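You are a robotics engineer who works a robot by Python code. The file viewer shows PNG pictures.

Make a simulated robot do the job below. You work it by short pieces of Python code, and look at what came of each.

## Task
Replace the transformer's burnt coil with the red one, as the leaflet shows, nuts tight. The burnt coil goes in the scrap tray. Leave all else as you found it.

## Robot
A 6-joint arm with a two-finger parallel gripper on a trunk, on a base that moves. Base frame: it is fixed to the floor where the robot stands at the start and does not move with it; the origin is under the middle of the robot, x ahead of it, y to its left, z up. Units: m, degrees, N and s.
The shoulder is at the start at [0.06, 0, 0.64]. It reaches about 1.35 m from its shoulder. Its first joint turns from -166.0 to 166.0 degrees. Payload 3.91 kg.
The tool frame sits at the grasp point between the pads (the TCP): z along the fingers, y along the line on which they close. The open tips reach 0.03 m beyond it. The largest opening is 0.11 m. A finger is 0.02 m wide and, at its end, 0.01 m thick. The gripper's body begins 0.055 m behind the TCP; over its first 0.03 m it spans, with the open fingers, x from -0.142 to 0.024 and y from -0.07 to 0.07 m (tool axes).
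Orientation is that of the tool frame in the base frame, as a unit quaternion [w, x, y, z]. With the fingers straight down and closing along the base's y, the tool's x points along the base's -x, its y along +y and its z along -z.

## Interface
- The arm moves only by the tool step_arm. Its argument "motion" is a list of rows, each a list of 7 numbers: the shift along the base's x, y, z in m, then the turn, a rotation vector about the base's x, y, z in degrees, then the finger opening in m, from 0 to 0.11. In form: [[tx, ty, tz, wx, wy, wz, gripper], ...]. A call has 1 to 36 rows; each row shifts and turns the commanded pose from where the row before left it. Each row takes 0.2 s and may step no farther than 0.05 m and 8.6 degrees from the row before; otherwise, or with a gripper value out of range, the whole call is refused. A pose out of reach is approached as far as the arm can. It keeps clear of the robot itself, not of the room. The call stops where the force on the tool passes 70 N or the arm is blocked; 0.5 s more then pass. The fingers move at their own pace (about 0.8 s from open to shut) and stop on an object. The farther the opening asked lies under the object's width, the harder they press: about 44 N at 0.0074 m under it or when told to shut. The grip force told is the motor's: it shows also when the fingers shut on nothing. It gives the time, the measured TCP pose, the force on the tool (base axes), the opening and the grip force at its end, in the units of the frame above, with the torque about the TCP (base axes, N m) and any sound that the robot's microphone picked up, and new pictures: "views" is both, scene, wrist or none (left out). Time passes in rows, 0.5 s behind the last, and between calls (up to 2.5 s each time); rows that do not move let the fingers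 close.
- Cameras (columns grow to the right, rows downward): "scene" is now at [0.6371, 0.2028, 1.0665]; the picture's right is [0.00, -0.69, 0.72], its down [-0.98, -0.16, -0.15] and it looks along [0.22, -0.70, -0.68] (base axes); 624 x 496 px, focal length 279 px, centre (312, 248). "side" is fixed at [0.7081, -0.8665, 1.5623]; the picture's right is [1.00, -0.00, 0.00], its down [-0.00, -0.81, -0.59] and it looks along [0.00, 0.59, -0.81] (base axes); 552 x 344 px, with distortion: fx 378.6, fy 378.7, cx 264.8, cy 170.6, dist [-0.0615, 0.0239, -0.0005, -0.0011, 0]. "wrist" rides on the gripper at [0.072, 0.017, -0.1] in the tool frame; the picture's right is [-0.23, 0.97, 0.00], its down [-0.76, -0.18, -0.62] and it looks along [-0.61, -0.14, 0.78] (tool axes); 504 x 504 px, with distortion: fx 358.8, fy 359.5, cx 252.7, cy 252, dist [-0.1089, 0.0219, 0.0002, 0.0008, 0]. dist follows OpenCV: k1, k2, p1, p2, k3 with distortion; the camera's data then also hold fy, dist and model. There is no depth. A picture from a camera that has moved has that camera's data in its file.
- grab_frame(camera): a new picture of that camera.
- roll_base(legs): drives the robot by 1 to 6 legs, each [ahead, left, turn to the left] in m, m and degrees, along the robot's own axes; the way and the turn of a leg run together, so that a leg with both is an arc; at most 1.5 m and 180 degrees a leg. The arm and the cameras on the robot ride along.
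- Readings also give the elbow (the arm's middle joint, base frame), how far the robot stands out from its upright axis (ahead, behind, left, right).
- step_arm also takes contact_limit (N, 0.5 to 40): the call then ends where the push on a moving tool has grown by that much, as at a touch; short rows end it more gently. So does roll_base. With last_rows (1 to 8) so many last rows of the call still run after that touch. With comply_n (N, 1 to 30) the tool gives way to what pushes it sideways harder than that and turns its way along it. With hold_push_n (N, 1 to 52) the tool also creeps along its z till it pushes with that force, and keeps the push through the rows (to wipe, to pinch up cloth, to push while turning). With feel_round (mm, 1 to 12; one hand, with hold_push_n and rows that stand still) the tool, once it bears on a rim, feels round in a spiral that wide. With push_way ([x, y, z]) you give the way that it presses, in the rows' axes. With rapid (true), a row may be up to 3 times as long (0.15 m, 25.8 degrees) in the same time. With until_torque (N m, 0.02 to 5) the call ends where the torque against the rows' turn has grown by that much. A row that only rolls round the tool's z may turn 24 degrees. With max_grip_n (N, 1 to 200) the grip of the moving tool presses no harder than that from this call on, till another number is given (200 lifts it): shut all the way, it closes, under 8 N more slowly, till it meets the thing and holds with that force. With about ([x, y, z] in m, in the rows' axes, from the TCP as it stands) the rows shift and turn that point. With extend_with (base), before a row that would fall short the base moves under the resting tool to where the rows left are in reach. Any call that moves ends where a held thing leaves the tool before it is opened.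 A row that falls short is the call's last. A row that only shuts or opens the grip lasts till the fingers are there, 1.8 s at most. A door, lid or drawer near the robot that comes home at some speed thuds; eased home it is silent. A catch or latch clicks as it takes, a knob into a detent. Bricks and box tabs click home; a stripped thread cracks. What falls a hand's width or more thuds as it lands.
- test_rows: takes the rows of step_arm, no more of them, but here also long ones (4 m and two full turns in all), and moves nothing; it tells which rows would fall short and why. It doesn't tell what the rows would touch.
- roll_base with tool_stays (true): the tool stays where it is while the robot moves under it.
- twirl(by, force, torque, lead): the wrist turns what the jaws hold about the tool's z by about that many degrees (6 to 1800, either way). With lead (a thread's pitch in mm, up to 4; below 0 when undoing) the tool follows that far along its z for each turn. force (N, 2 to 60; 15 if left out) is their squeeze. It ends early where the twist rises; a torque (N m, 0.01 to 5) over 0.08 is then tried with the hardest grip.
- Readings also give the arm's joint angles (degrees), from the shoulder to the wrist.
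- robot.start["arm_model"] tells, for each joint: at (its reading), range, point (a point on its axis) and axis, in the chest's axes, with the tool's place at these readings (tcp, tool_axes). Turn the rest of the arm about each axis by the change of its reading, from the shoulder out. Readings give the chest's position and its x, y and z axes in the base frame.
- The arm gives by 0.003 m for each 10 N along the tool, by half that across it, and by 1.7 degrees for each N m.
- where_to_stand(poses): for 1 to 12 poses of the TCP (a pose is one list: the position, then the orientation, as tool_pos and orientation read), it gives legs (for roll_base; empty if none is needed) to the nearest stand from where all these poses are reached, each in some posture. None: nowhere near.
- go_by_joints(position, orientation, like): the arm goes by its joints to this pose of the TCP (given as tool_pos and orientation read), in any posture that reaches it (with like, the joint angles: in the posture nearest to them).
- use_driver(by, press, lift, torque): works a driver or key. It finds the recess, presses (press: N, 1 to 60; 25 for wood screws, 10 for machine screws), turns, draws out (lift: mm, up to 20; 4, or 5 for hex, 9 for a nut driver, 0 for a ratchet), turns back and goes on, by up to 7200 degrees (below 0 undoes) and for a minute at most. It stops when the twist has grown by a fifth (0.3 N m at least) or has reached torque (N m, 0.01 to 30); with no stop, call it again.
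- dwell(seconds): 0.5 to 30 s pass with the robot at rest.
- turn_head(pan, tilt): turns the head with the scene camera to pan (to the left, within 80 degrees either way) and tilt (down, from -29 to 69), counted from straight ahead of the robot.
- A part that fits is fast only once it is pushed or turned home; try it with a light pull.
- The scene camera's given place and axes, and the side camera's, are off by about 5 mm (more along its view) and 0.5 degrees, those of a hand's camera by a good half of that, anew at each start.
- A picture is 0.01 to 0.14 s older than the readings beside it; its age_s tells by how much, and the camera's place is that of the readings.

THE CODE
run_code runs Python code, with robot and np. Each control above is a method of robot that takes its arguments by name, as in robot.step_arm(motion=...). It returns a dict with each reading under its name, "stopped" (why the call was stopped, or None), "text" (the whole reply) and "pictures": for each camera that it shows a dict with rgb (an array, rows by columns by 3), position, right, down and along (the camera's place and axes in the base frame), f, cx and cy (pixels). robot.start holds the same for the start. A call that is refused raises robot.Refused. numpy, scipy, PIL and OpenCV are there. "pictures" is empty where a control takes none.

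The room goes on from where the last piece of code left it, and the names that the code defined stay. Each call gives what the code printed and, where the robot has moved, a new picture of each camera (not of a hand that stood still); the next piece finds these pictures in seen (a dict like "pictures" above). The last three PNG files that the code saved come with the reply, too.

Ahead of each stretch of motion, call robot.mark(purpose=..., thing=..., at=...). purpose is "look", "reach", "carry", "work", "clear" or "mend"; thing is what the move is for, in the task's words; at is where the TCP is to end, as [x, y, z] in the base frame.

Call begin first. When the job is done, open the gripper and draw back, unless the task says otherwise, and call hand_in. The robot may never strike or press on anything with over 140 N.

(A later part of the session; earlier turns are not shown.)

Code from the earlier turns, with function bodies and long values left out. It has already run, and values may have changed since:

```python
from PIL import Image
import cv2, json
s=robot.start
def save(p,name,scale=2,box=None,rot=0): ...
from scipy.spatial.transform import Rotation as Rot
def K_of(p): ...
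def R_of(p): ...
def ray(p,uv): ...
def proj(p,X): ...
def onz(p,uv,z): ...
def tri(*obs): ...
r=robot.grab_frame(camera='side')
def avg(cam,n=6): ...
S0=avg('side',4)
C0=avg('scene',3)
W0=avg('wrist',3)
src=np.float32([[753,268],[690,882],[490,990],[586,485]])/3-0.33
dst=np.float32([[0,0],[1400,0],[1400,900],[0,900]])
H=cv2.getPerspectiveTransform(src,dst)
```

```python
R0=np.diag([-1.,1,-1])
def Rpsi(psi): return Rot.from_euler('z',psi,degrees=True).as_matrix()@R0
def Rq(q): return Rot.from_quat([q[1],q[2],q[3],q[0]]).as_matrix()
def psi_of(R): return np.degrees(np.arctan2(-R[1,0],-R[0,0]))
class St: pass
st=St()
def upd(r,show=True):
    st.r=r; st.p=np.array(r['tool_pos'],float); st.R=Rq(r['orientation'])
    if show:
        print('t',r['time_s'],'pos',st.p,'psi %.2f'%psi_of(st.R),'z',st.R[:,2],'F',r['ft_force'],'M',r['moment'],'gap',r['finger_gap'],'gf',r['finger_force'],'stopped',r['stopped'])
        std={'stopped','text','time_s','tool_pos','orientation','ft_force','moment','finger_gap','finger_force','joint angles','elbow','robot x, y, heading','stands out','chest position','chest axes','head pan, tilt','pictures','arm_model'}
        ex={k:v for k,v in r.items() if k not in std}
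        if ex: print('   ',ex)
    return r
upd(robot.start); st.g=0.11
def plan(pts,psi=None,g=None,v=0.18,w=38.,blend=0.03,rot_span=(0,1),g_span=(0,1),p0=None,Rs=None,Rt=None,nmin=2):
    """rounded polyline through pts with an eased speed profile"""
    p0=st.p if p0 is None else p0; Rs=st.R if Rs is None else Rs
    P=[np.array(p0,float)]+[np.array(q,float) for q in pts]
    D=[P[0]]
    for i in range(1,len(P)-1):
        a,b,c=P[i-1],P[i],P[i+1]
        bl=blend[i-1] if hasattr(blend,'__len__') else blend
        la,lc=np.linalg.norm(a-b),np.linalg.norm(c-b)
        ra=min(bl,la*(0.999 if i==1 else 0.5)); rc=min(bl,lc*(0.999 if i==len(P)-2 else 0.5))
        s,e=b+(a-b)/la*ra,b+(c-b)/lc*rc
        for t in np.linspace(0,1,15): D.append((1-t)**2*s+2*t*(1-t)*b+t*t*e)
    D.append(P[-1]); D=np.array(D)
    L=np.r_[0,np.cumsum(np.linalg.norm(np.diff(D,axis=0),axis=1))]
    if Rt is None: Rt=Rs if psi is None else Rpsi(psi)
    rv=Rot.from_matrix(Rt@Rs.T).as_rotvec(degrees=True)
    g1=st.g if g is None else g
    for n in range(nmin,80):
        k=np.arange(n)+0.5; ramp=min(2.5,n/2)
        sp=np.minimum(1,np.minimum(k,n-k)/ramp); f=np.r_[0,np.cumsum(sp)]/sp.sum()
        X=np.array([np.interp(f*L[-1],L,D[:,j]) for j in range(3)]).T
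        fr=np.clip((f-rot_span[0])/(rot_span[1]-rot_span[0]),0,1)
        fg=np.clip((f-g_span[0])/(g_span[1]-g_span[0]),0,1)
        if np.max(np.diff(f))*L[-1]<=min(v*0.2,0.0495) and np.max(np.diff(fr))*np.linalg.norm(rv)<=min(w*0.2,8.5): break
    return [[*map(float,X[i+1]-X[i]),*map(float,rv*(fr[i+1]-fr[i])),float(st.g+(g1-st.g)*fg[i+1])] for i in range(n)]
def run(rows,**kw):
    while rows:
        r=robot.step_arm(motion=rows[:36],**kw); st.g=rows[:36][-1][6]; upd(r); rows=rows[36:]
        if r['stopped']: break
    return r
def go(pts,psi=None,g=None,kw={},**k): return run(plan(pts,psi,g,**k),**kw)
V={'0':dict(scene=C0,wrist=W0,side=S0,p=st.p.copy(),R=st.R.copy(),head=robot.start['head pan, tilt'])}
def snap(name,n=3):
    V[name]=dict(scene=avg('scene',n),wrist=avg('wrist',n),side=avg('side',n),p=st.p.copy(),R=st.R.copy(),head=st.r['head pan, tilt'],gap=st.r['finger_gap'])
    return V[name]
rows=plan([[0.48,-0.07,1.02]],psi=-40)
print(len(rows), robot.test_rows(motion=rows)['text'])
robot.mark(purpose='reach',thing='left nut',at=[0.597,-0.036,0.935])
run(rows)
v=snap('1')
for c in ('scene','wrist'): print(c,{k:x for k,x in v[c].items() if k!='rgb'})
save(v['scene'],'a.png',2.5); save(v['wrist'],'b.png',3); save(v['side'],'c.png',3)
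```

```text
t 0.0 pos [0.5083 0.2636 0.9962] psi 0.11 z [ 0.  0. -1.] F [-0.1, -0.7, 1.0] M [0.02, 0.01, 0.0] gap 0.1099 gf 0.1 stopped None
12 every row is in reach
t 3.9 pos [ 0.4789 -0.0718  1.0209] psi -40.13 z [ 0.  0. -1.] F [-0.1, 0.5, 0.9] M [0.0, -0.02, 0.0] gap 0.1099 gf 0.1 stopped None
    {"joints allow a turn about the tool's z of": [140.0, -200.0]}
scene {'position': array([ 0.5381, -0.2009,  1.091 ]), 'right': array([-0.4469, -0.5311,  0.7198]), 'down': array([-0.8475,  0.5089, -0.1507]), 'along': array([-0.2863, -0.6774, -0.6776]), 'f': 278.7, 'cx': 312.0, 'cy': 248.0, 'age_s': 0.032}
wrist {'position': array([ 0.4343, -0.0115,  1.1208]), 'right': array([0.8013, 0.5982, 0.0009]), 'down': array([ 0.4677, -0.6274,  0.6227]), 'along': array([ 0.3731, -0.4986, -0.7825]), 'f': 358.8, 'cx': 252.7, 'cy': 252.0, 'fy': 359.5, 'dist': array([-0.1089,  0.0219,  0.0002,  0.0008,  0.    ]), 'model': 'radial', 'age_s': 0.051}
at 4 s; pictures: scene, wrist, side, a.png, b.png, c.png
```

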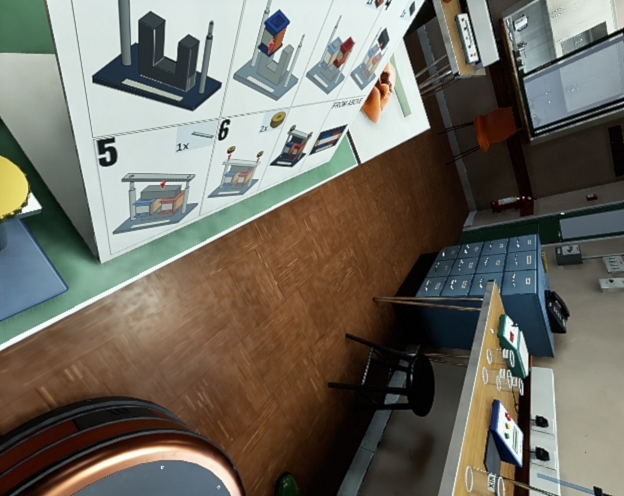

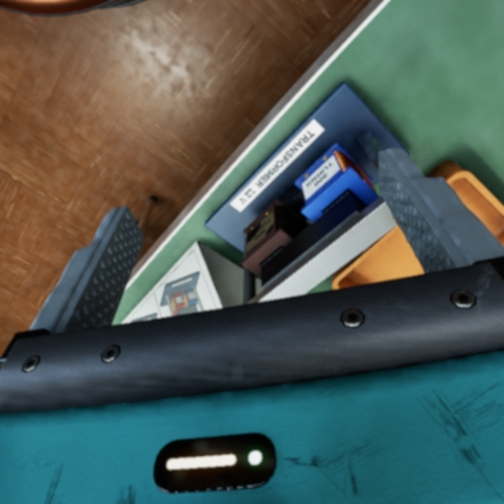

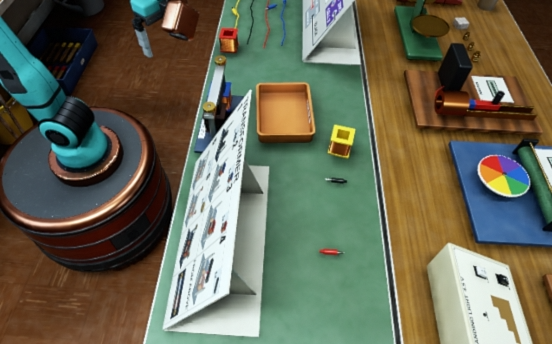

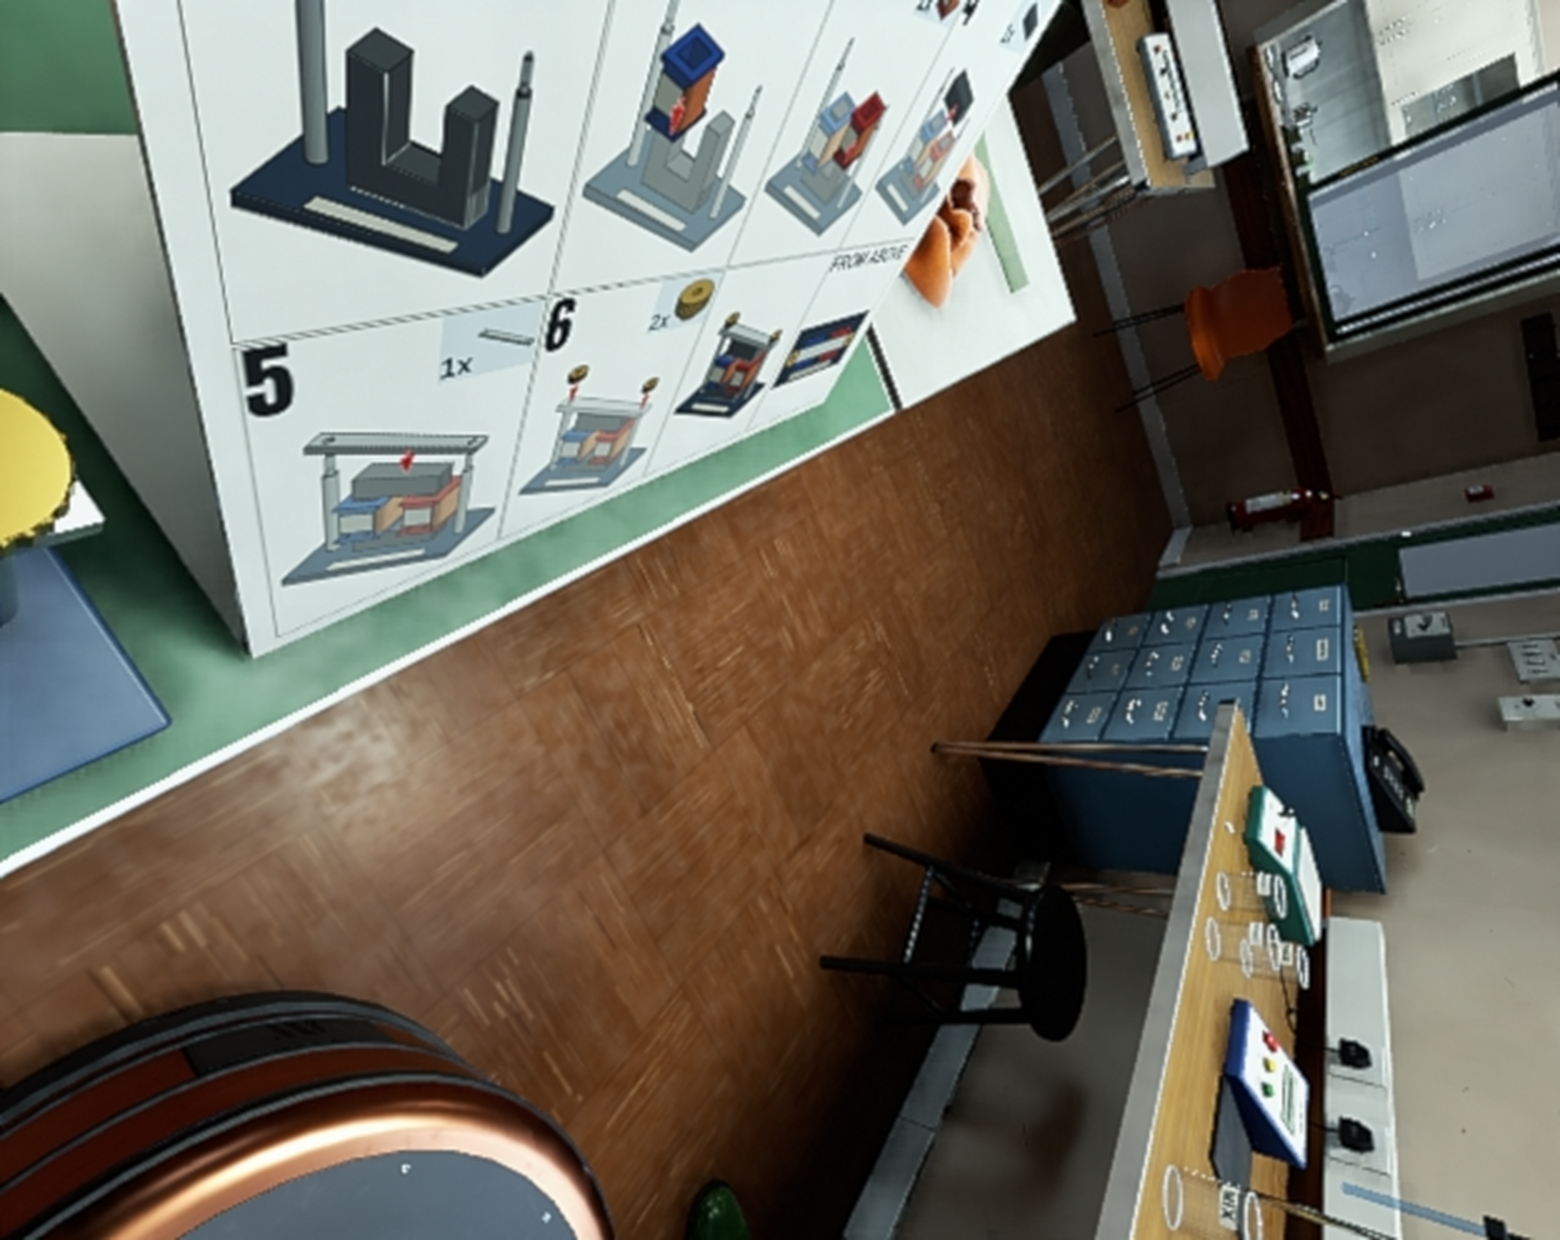

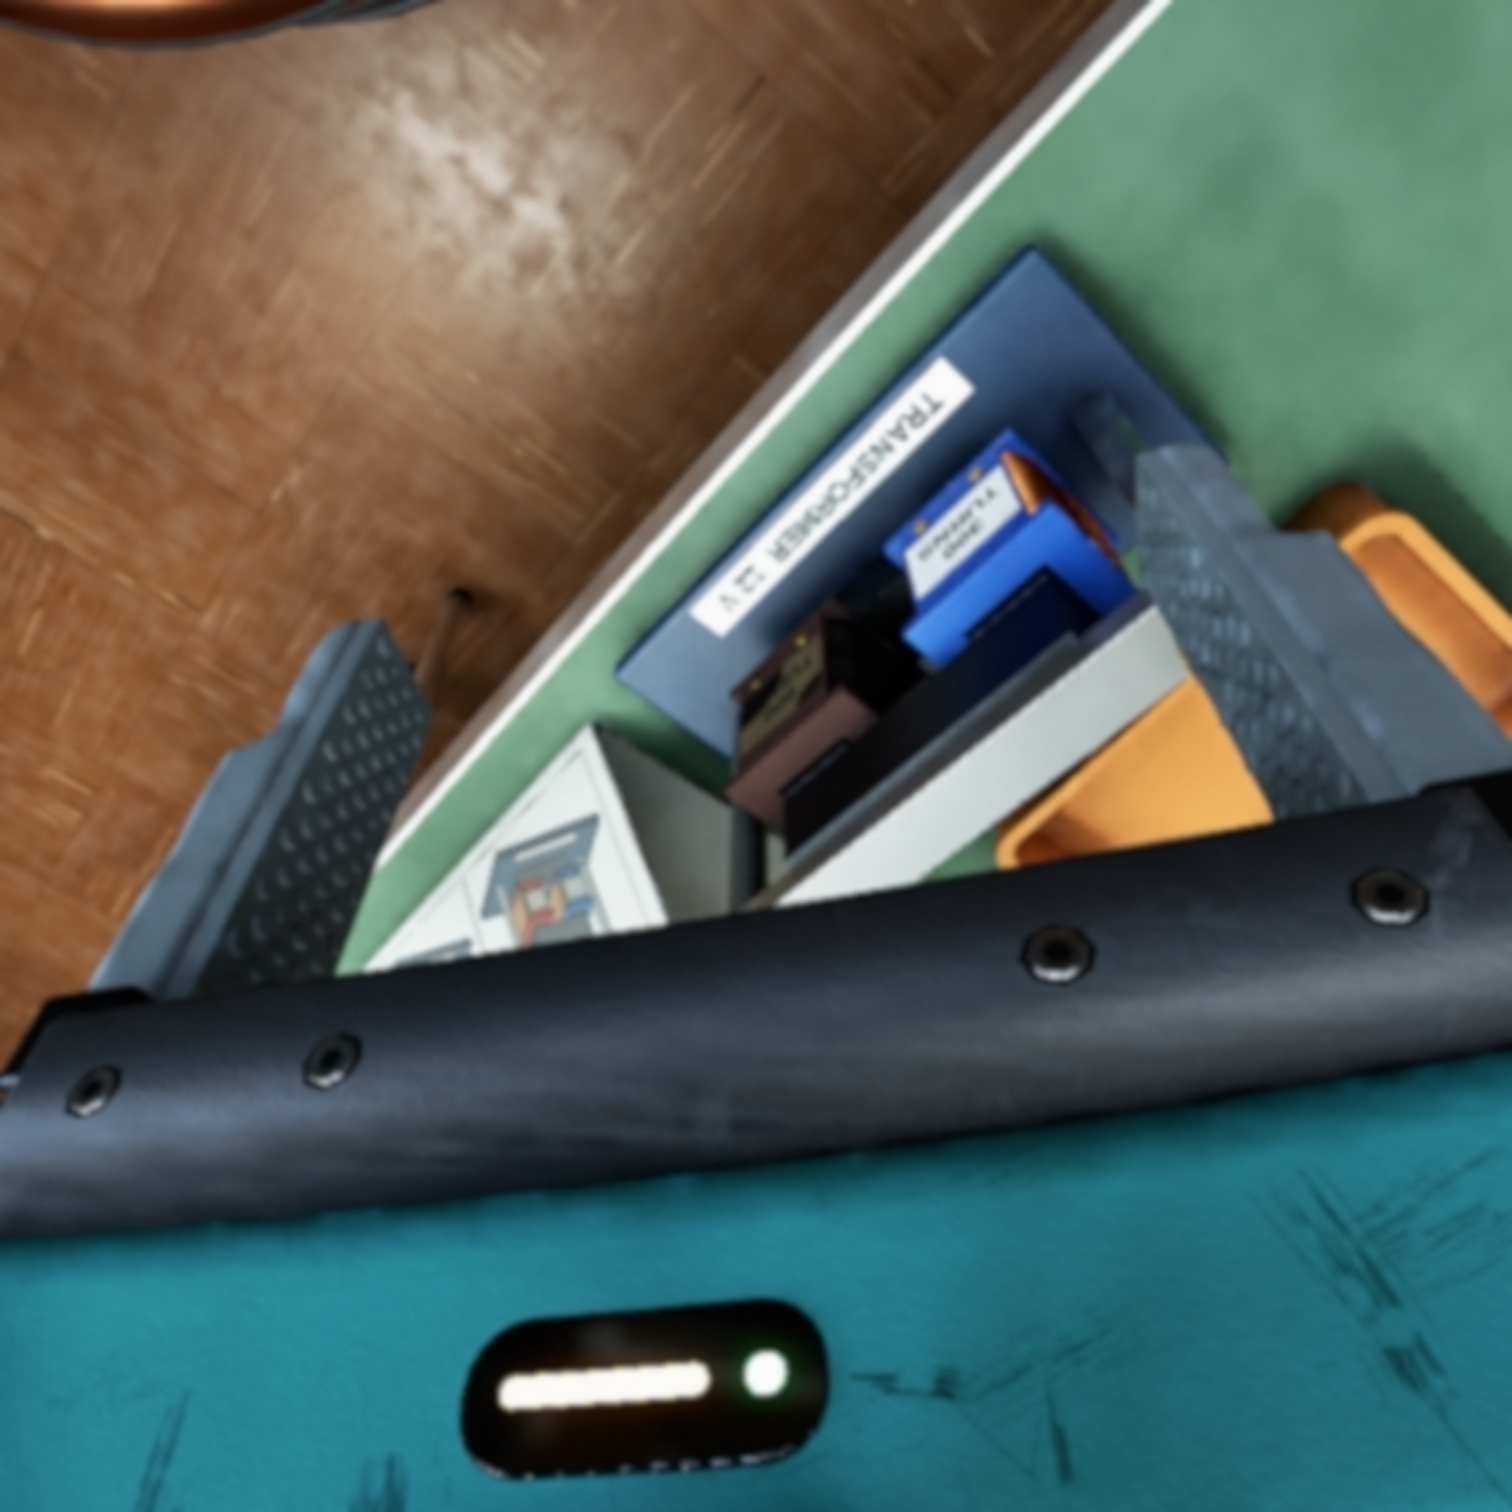

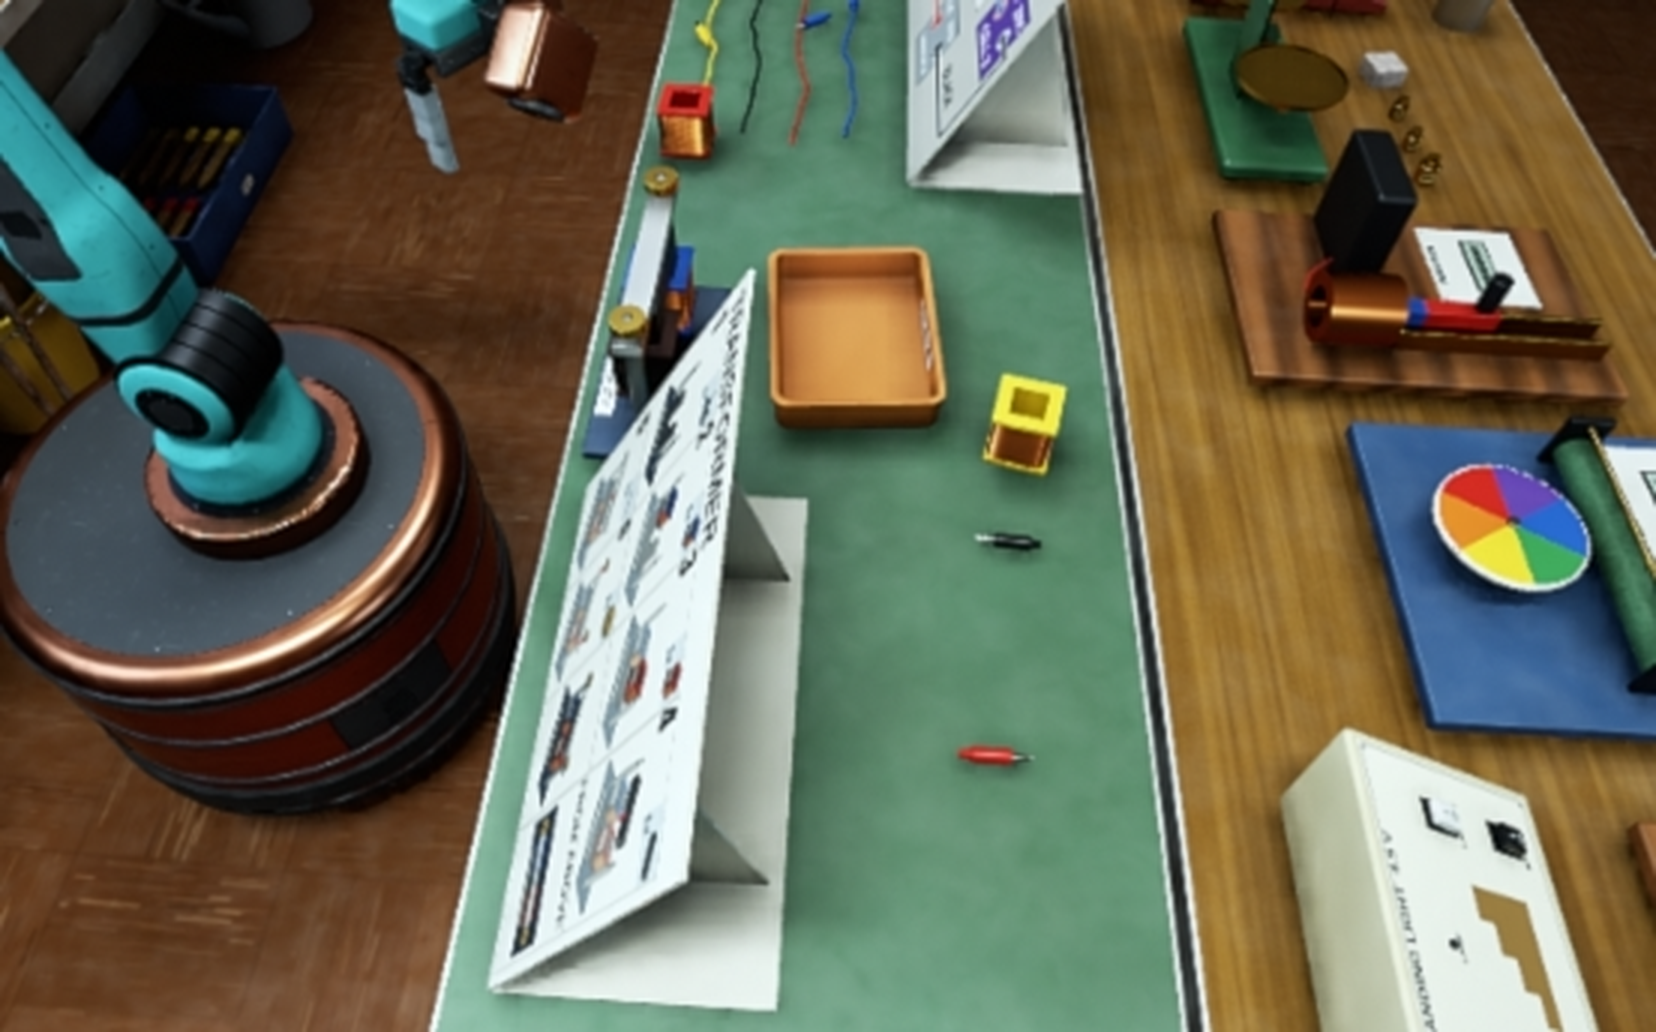

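```python
C1=V['1']['scene']
bl,_=tri((C1,(100.5,263)),(V['1']['wrist'],(196.5,241)),(S0,(195,161))); print(bl,_)
br,_=tri((C1,(329.5,160)),(S0,(163,330))); print(br,_)
tl=np.array([0.6827,-0.2602,1.0233])
def rect(p,O,U,Vv,w,h):
    a,b=np.meshgrid(np.linspace(0,1,w),np.linspace(0,1,h))
    X=np.array(O)+a[...,None]*np.array(U)+b[...,None]*np.array(Vv)
    K,d=K_of(p); Xc=(X-np.array(p['position']))@R_of(p)
    x,y=Xc[...,0]/Xc[...,2],Xc[...,1]/Xc[...,2]; r2=x*x+y*y
    k=1+d[0]*r2+d[1]*r2*r2
    xd=x*k+2*d[2]*x*y+d[3]*(r2+2*x*x); yd=y*k+d[2]*(r2+2*y*y)+2*d[3]*x*y
    return cv2.remap(np.clip(p['rgb'],0,255).astype(np.uint8),(K[0,0]*xd+K[0,2]).astype(np.float32),(K[1,1]*yd+K[1,2]).astype(np.float32),cv2.INTER_CUBIC)
Image.fromarray(rect(C1,tl,br-bl,bl-tl,1600,1120)).save('a.png')
robot.mark(purpose='look',thing='transformer',at=list(map(float,st.p)))
upd(robot.turn_head(pan=25,tilt=38))
v=snap('2'); print({k:x for k,x in v['scene'].items() if k!='rgb'}, st.r['text'])
save(v['scene'],'b.png',3); save(v['side'],'c.png',8,(110,0,240,80))
```

```text
[ 0.5339 -0.2615  0.7768] [0.0065, 0.0033, 0.0069]
[ 0.5086 -0.6823  0.7691] [0.0038, 0.0038]
t 5.6 pos [ 0.4789 -0.0718  1.0209] psi -40.13 z [ 0.  0. -1.] F [-0.1, 0.3, -0.2] M [-0.02, -0.03, 0.02] gap 0.1099 gf 0.0 stopped None
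    {'cut short': 'leg 1'}
{'position': array([ 0.5389, -0.0897,  1.0605]), 'right': array([-0.6224, -0.7397, -0.2557]), 'down': array([-0.7419,  0.4535,  0.4939]), 'along': array([-0.2494,  0.4971, -0.831 ]), 'f': 278.7, 'cx': 312.0, 'cy': 248.0, 'age_s': 0.036} time_s: 5.6
tool_pos: [0.4789, -0.0718, 1.0209]
orientation: [0.0, 0.343, 0.939, 0.0]
ft_force: [-0.1, 0.3, -0.2]
moment: [-0.02, -0.03, 0.02]
finger_gap: 0.1099
finger_force: 0.0
joint angles: [9.5, -16.8, 0.0, 111.0, 0.0, 85.7, 30.5]
elbow: [-0.0657, 0.0201, 1.2193]
robot x, y, heading: [0.0008, -0.0036, -0.1]
stands out: [0.589, 0.305, 0.305, 0.305]
chest position: [0.0606, -0.0008, 0.6395]
chest axes: [[1.0, 0.0, -0.0016], [0.0, 1.0, 0.0001], [0.0016, -0.0001, 1.0]]
head pan, tilt: [14.8, 30.7]
cut short: leg 1
at 6 s; pictures: scene, wrist, side, a.png, b.png, c.png
```

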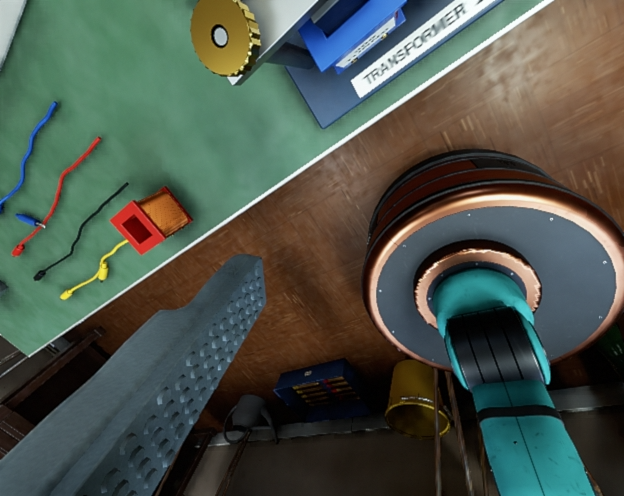

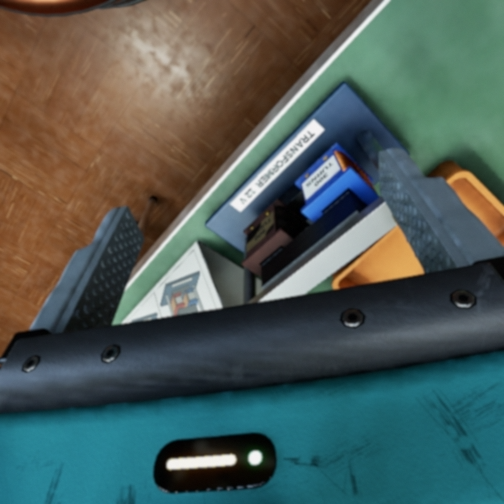

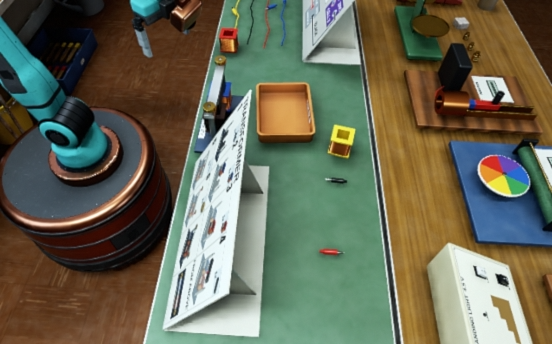

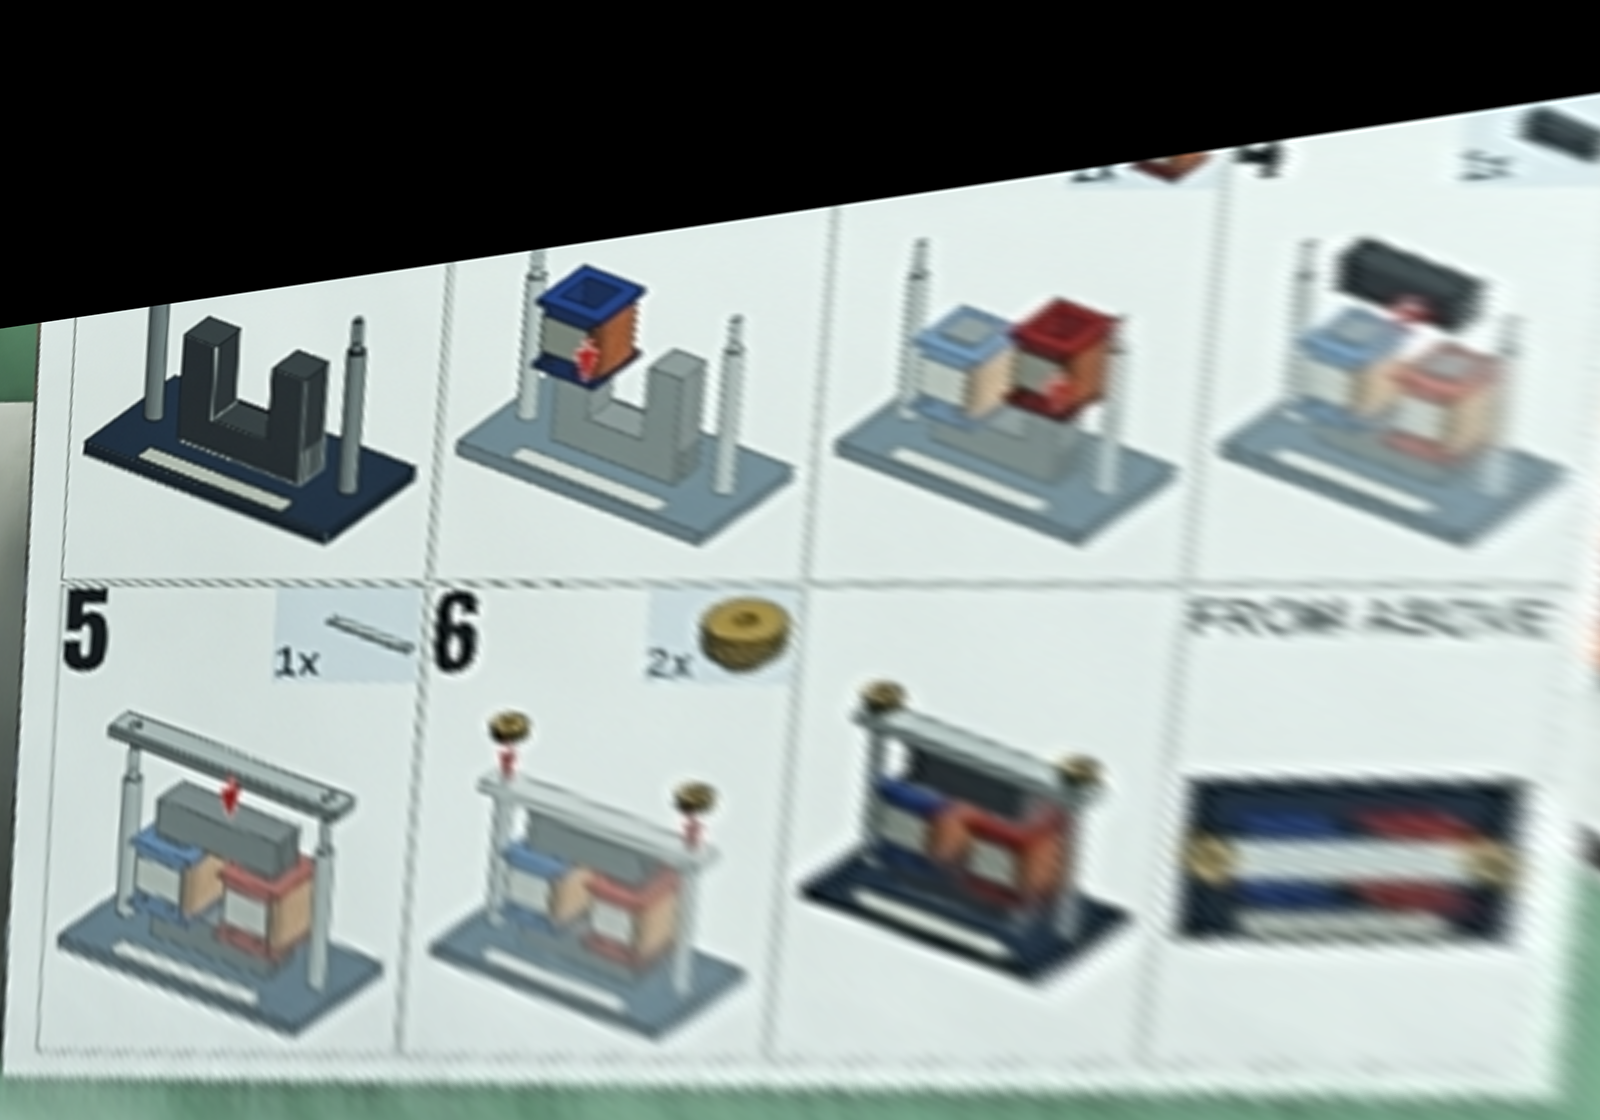

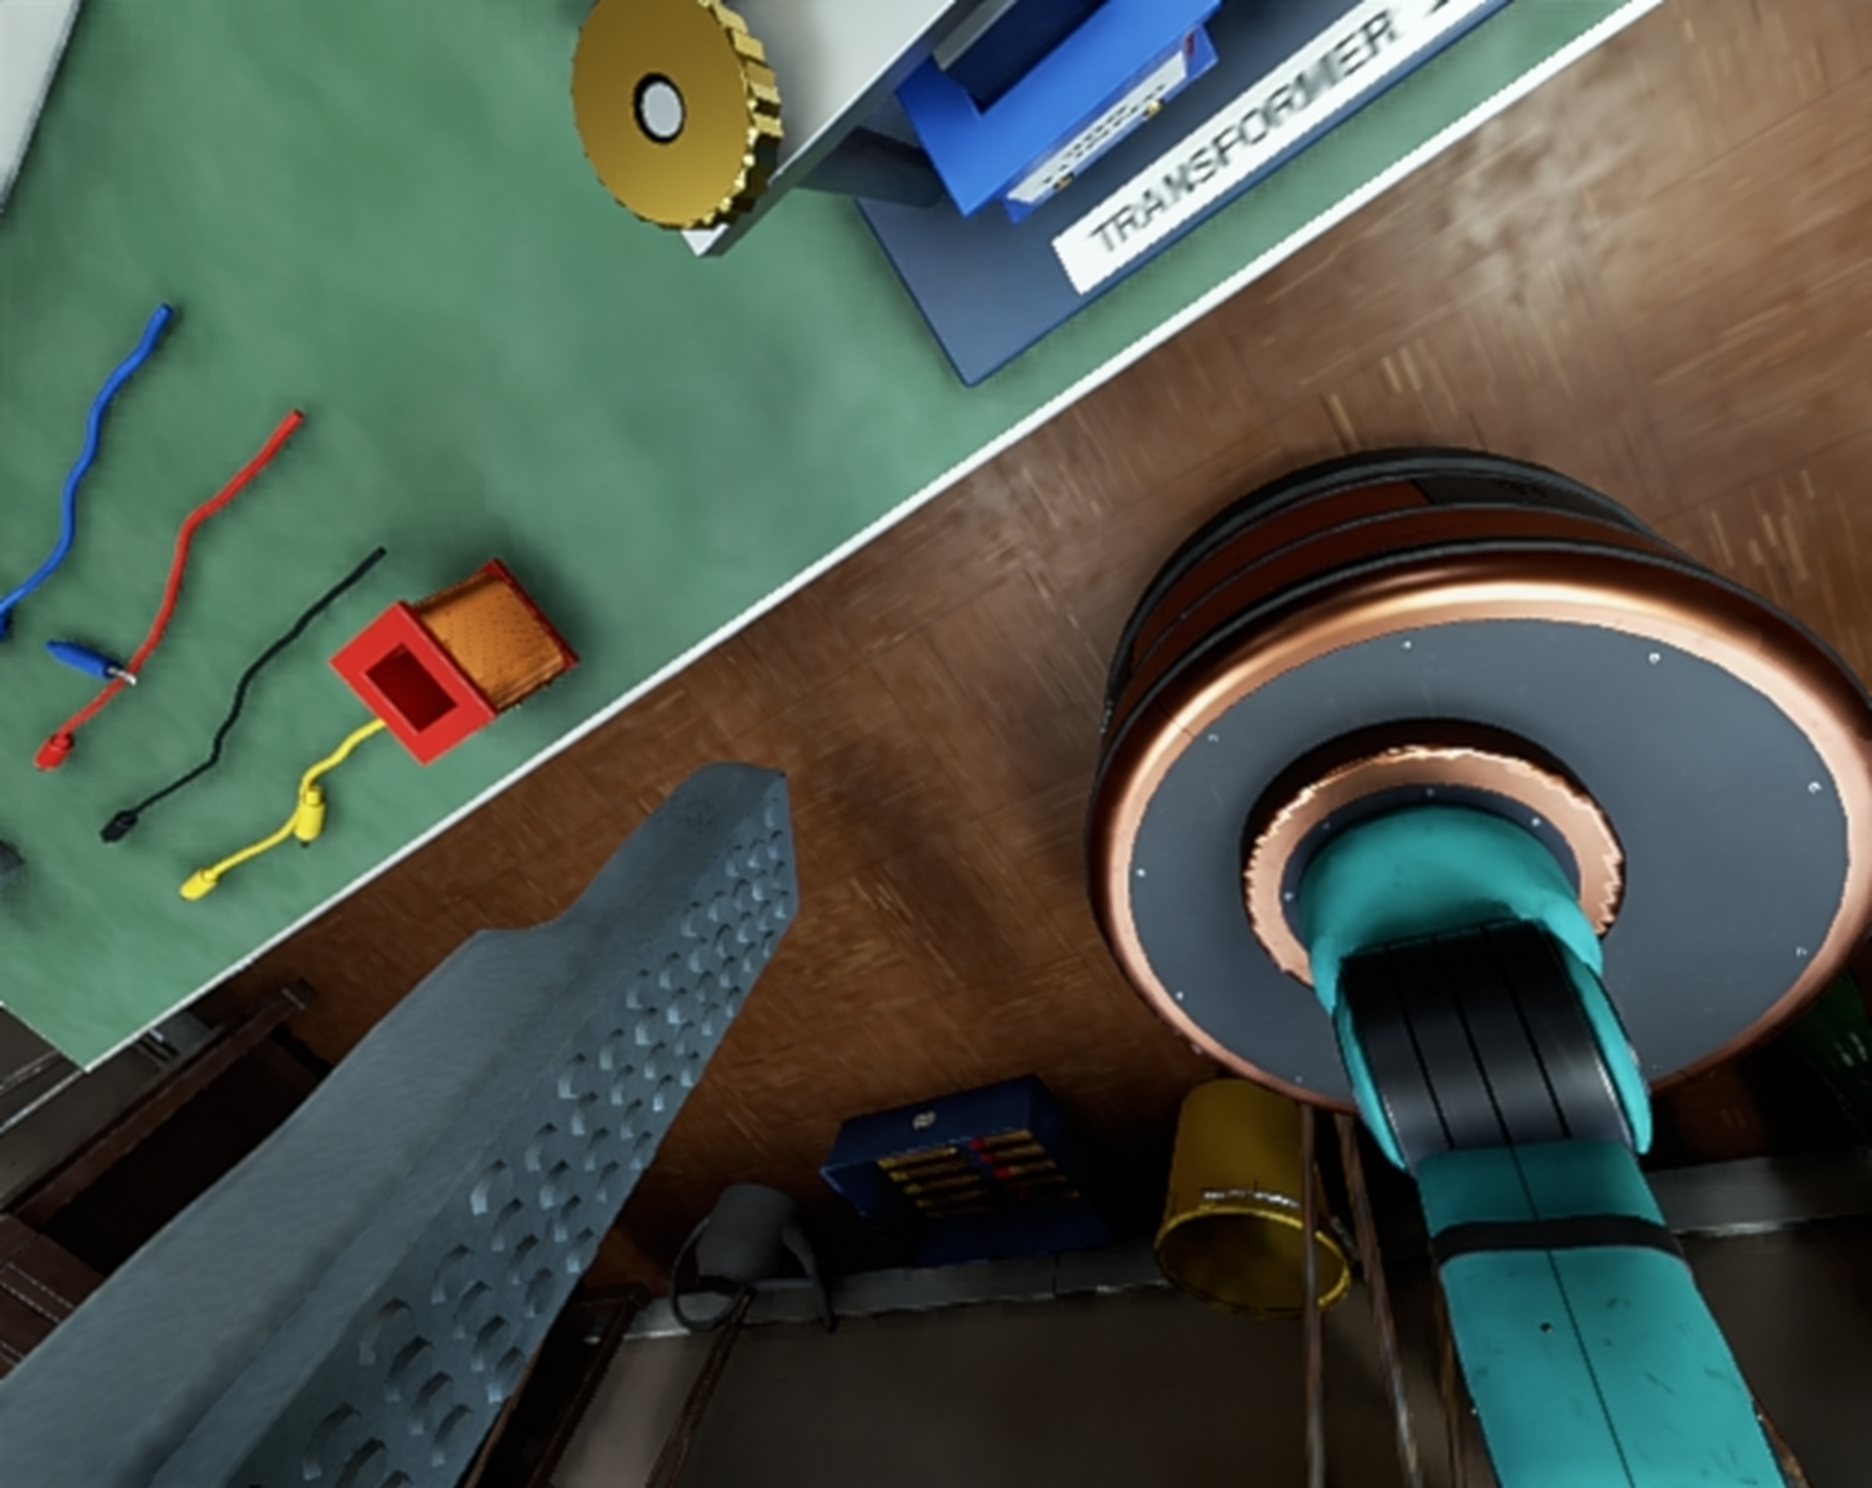

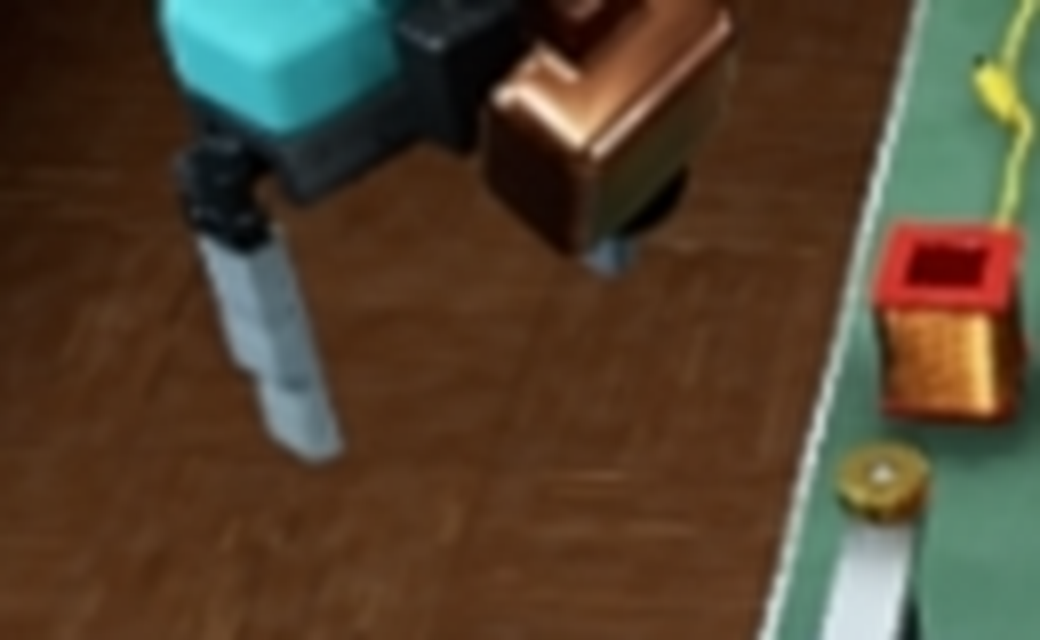

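```python
print(tri((V['2']['scene'],(219.7,35.3)),(C0,(380.5,347))))
robot.mark(purpose='reach',thing='left nut',at=[0.602,-0.042,0.94])
go([[0.58,-0.045,1.01],[0.602,-0.042,0.985]],psi=30,g=0.06,v=0.14)
v=snap('3')
save(v['scene'],'a.png',3); save(v['wrist'],'b.png',3); save(v['side'],'c.png',8,(160,0,320,120))
```

```text
(array([ 0.6032, -0.0408,  0.9218]), [0.0002, 0.0002])
t 8.4 pos [ 0.601  -0.0397  0.9841] psi 29.91 z [ 0.  0. -1.] F [0.1, -0.5, 0.2] M [0.01, 0.02, -0.05] gap 0.0612 gf 0.0 stopped None
    {"joints allow a turn about the tool's z of": [200.0, -130.0]}
at 8 s; pictures: scene, wrist, side, a.png, b.png, c.png
```

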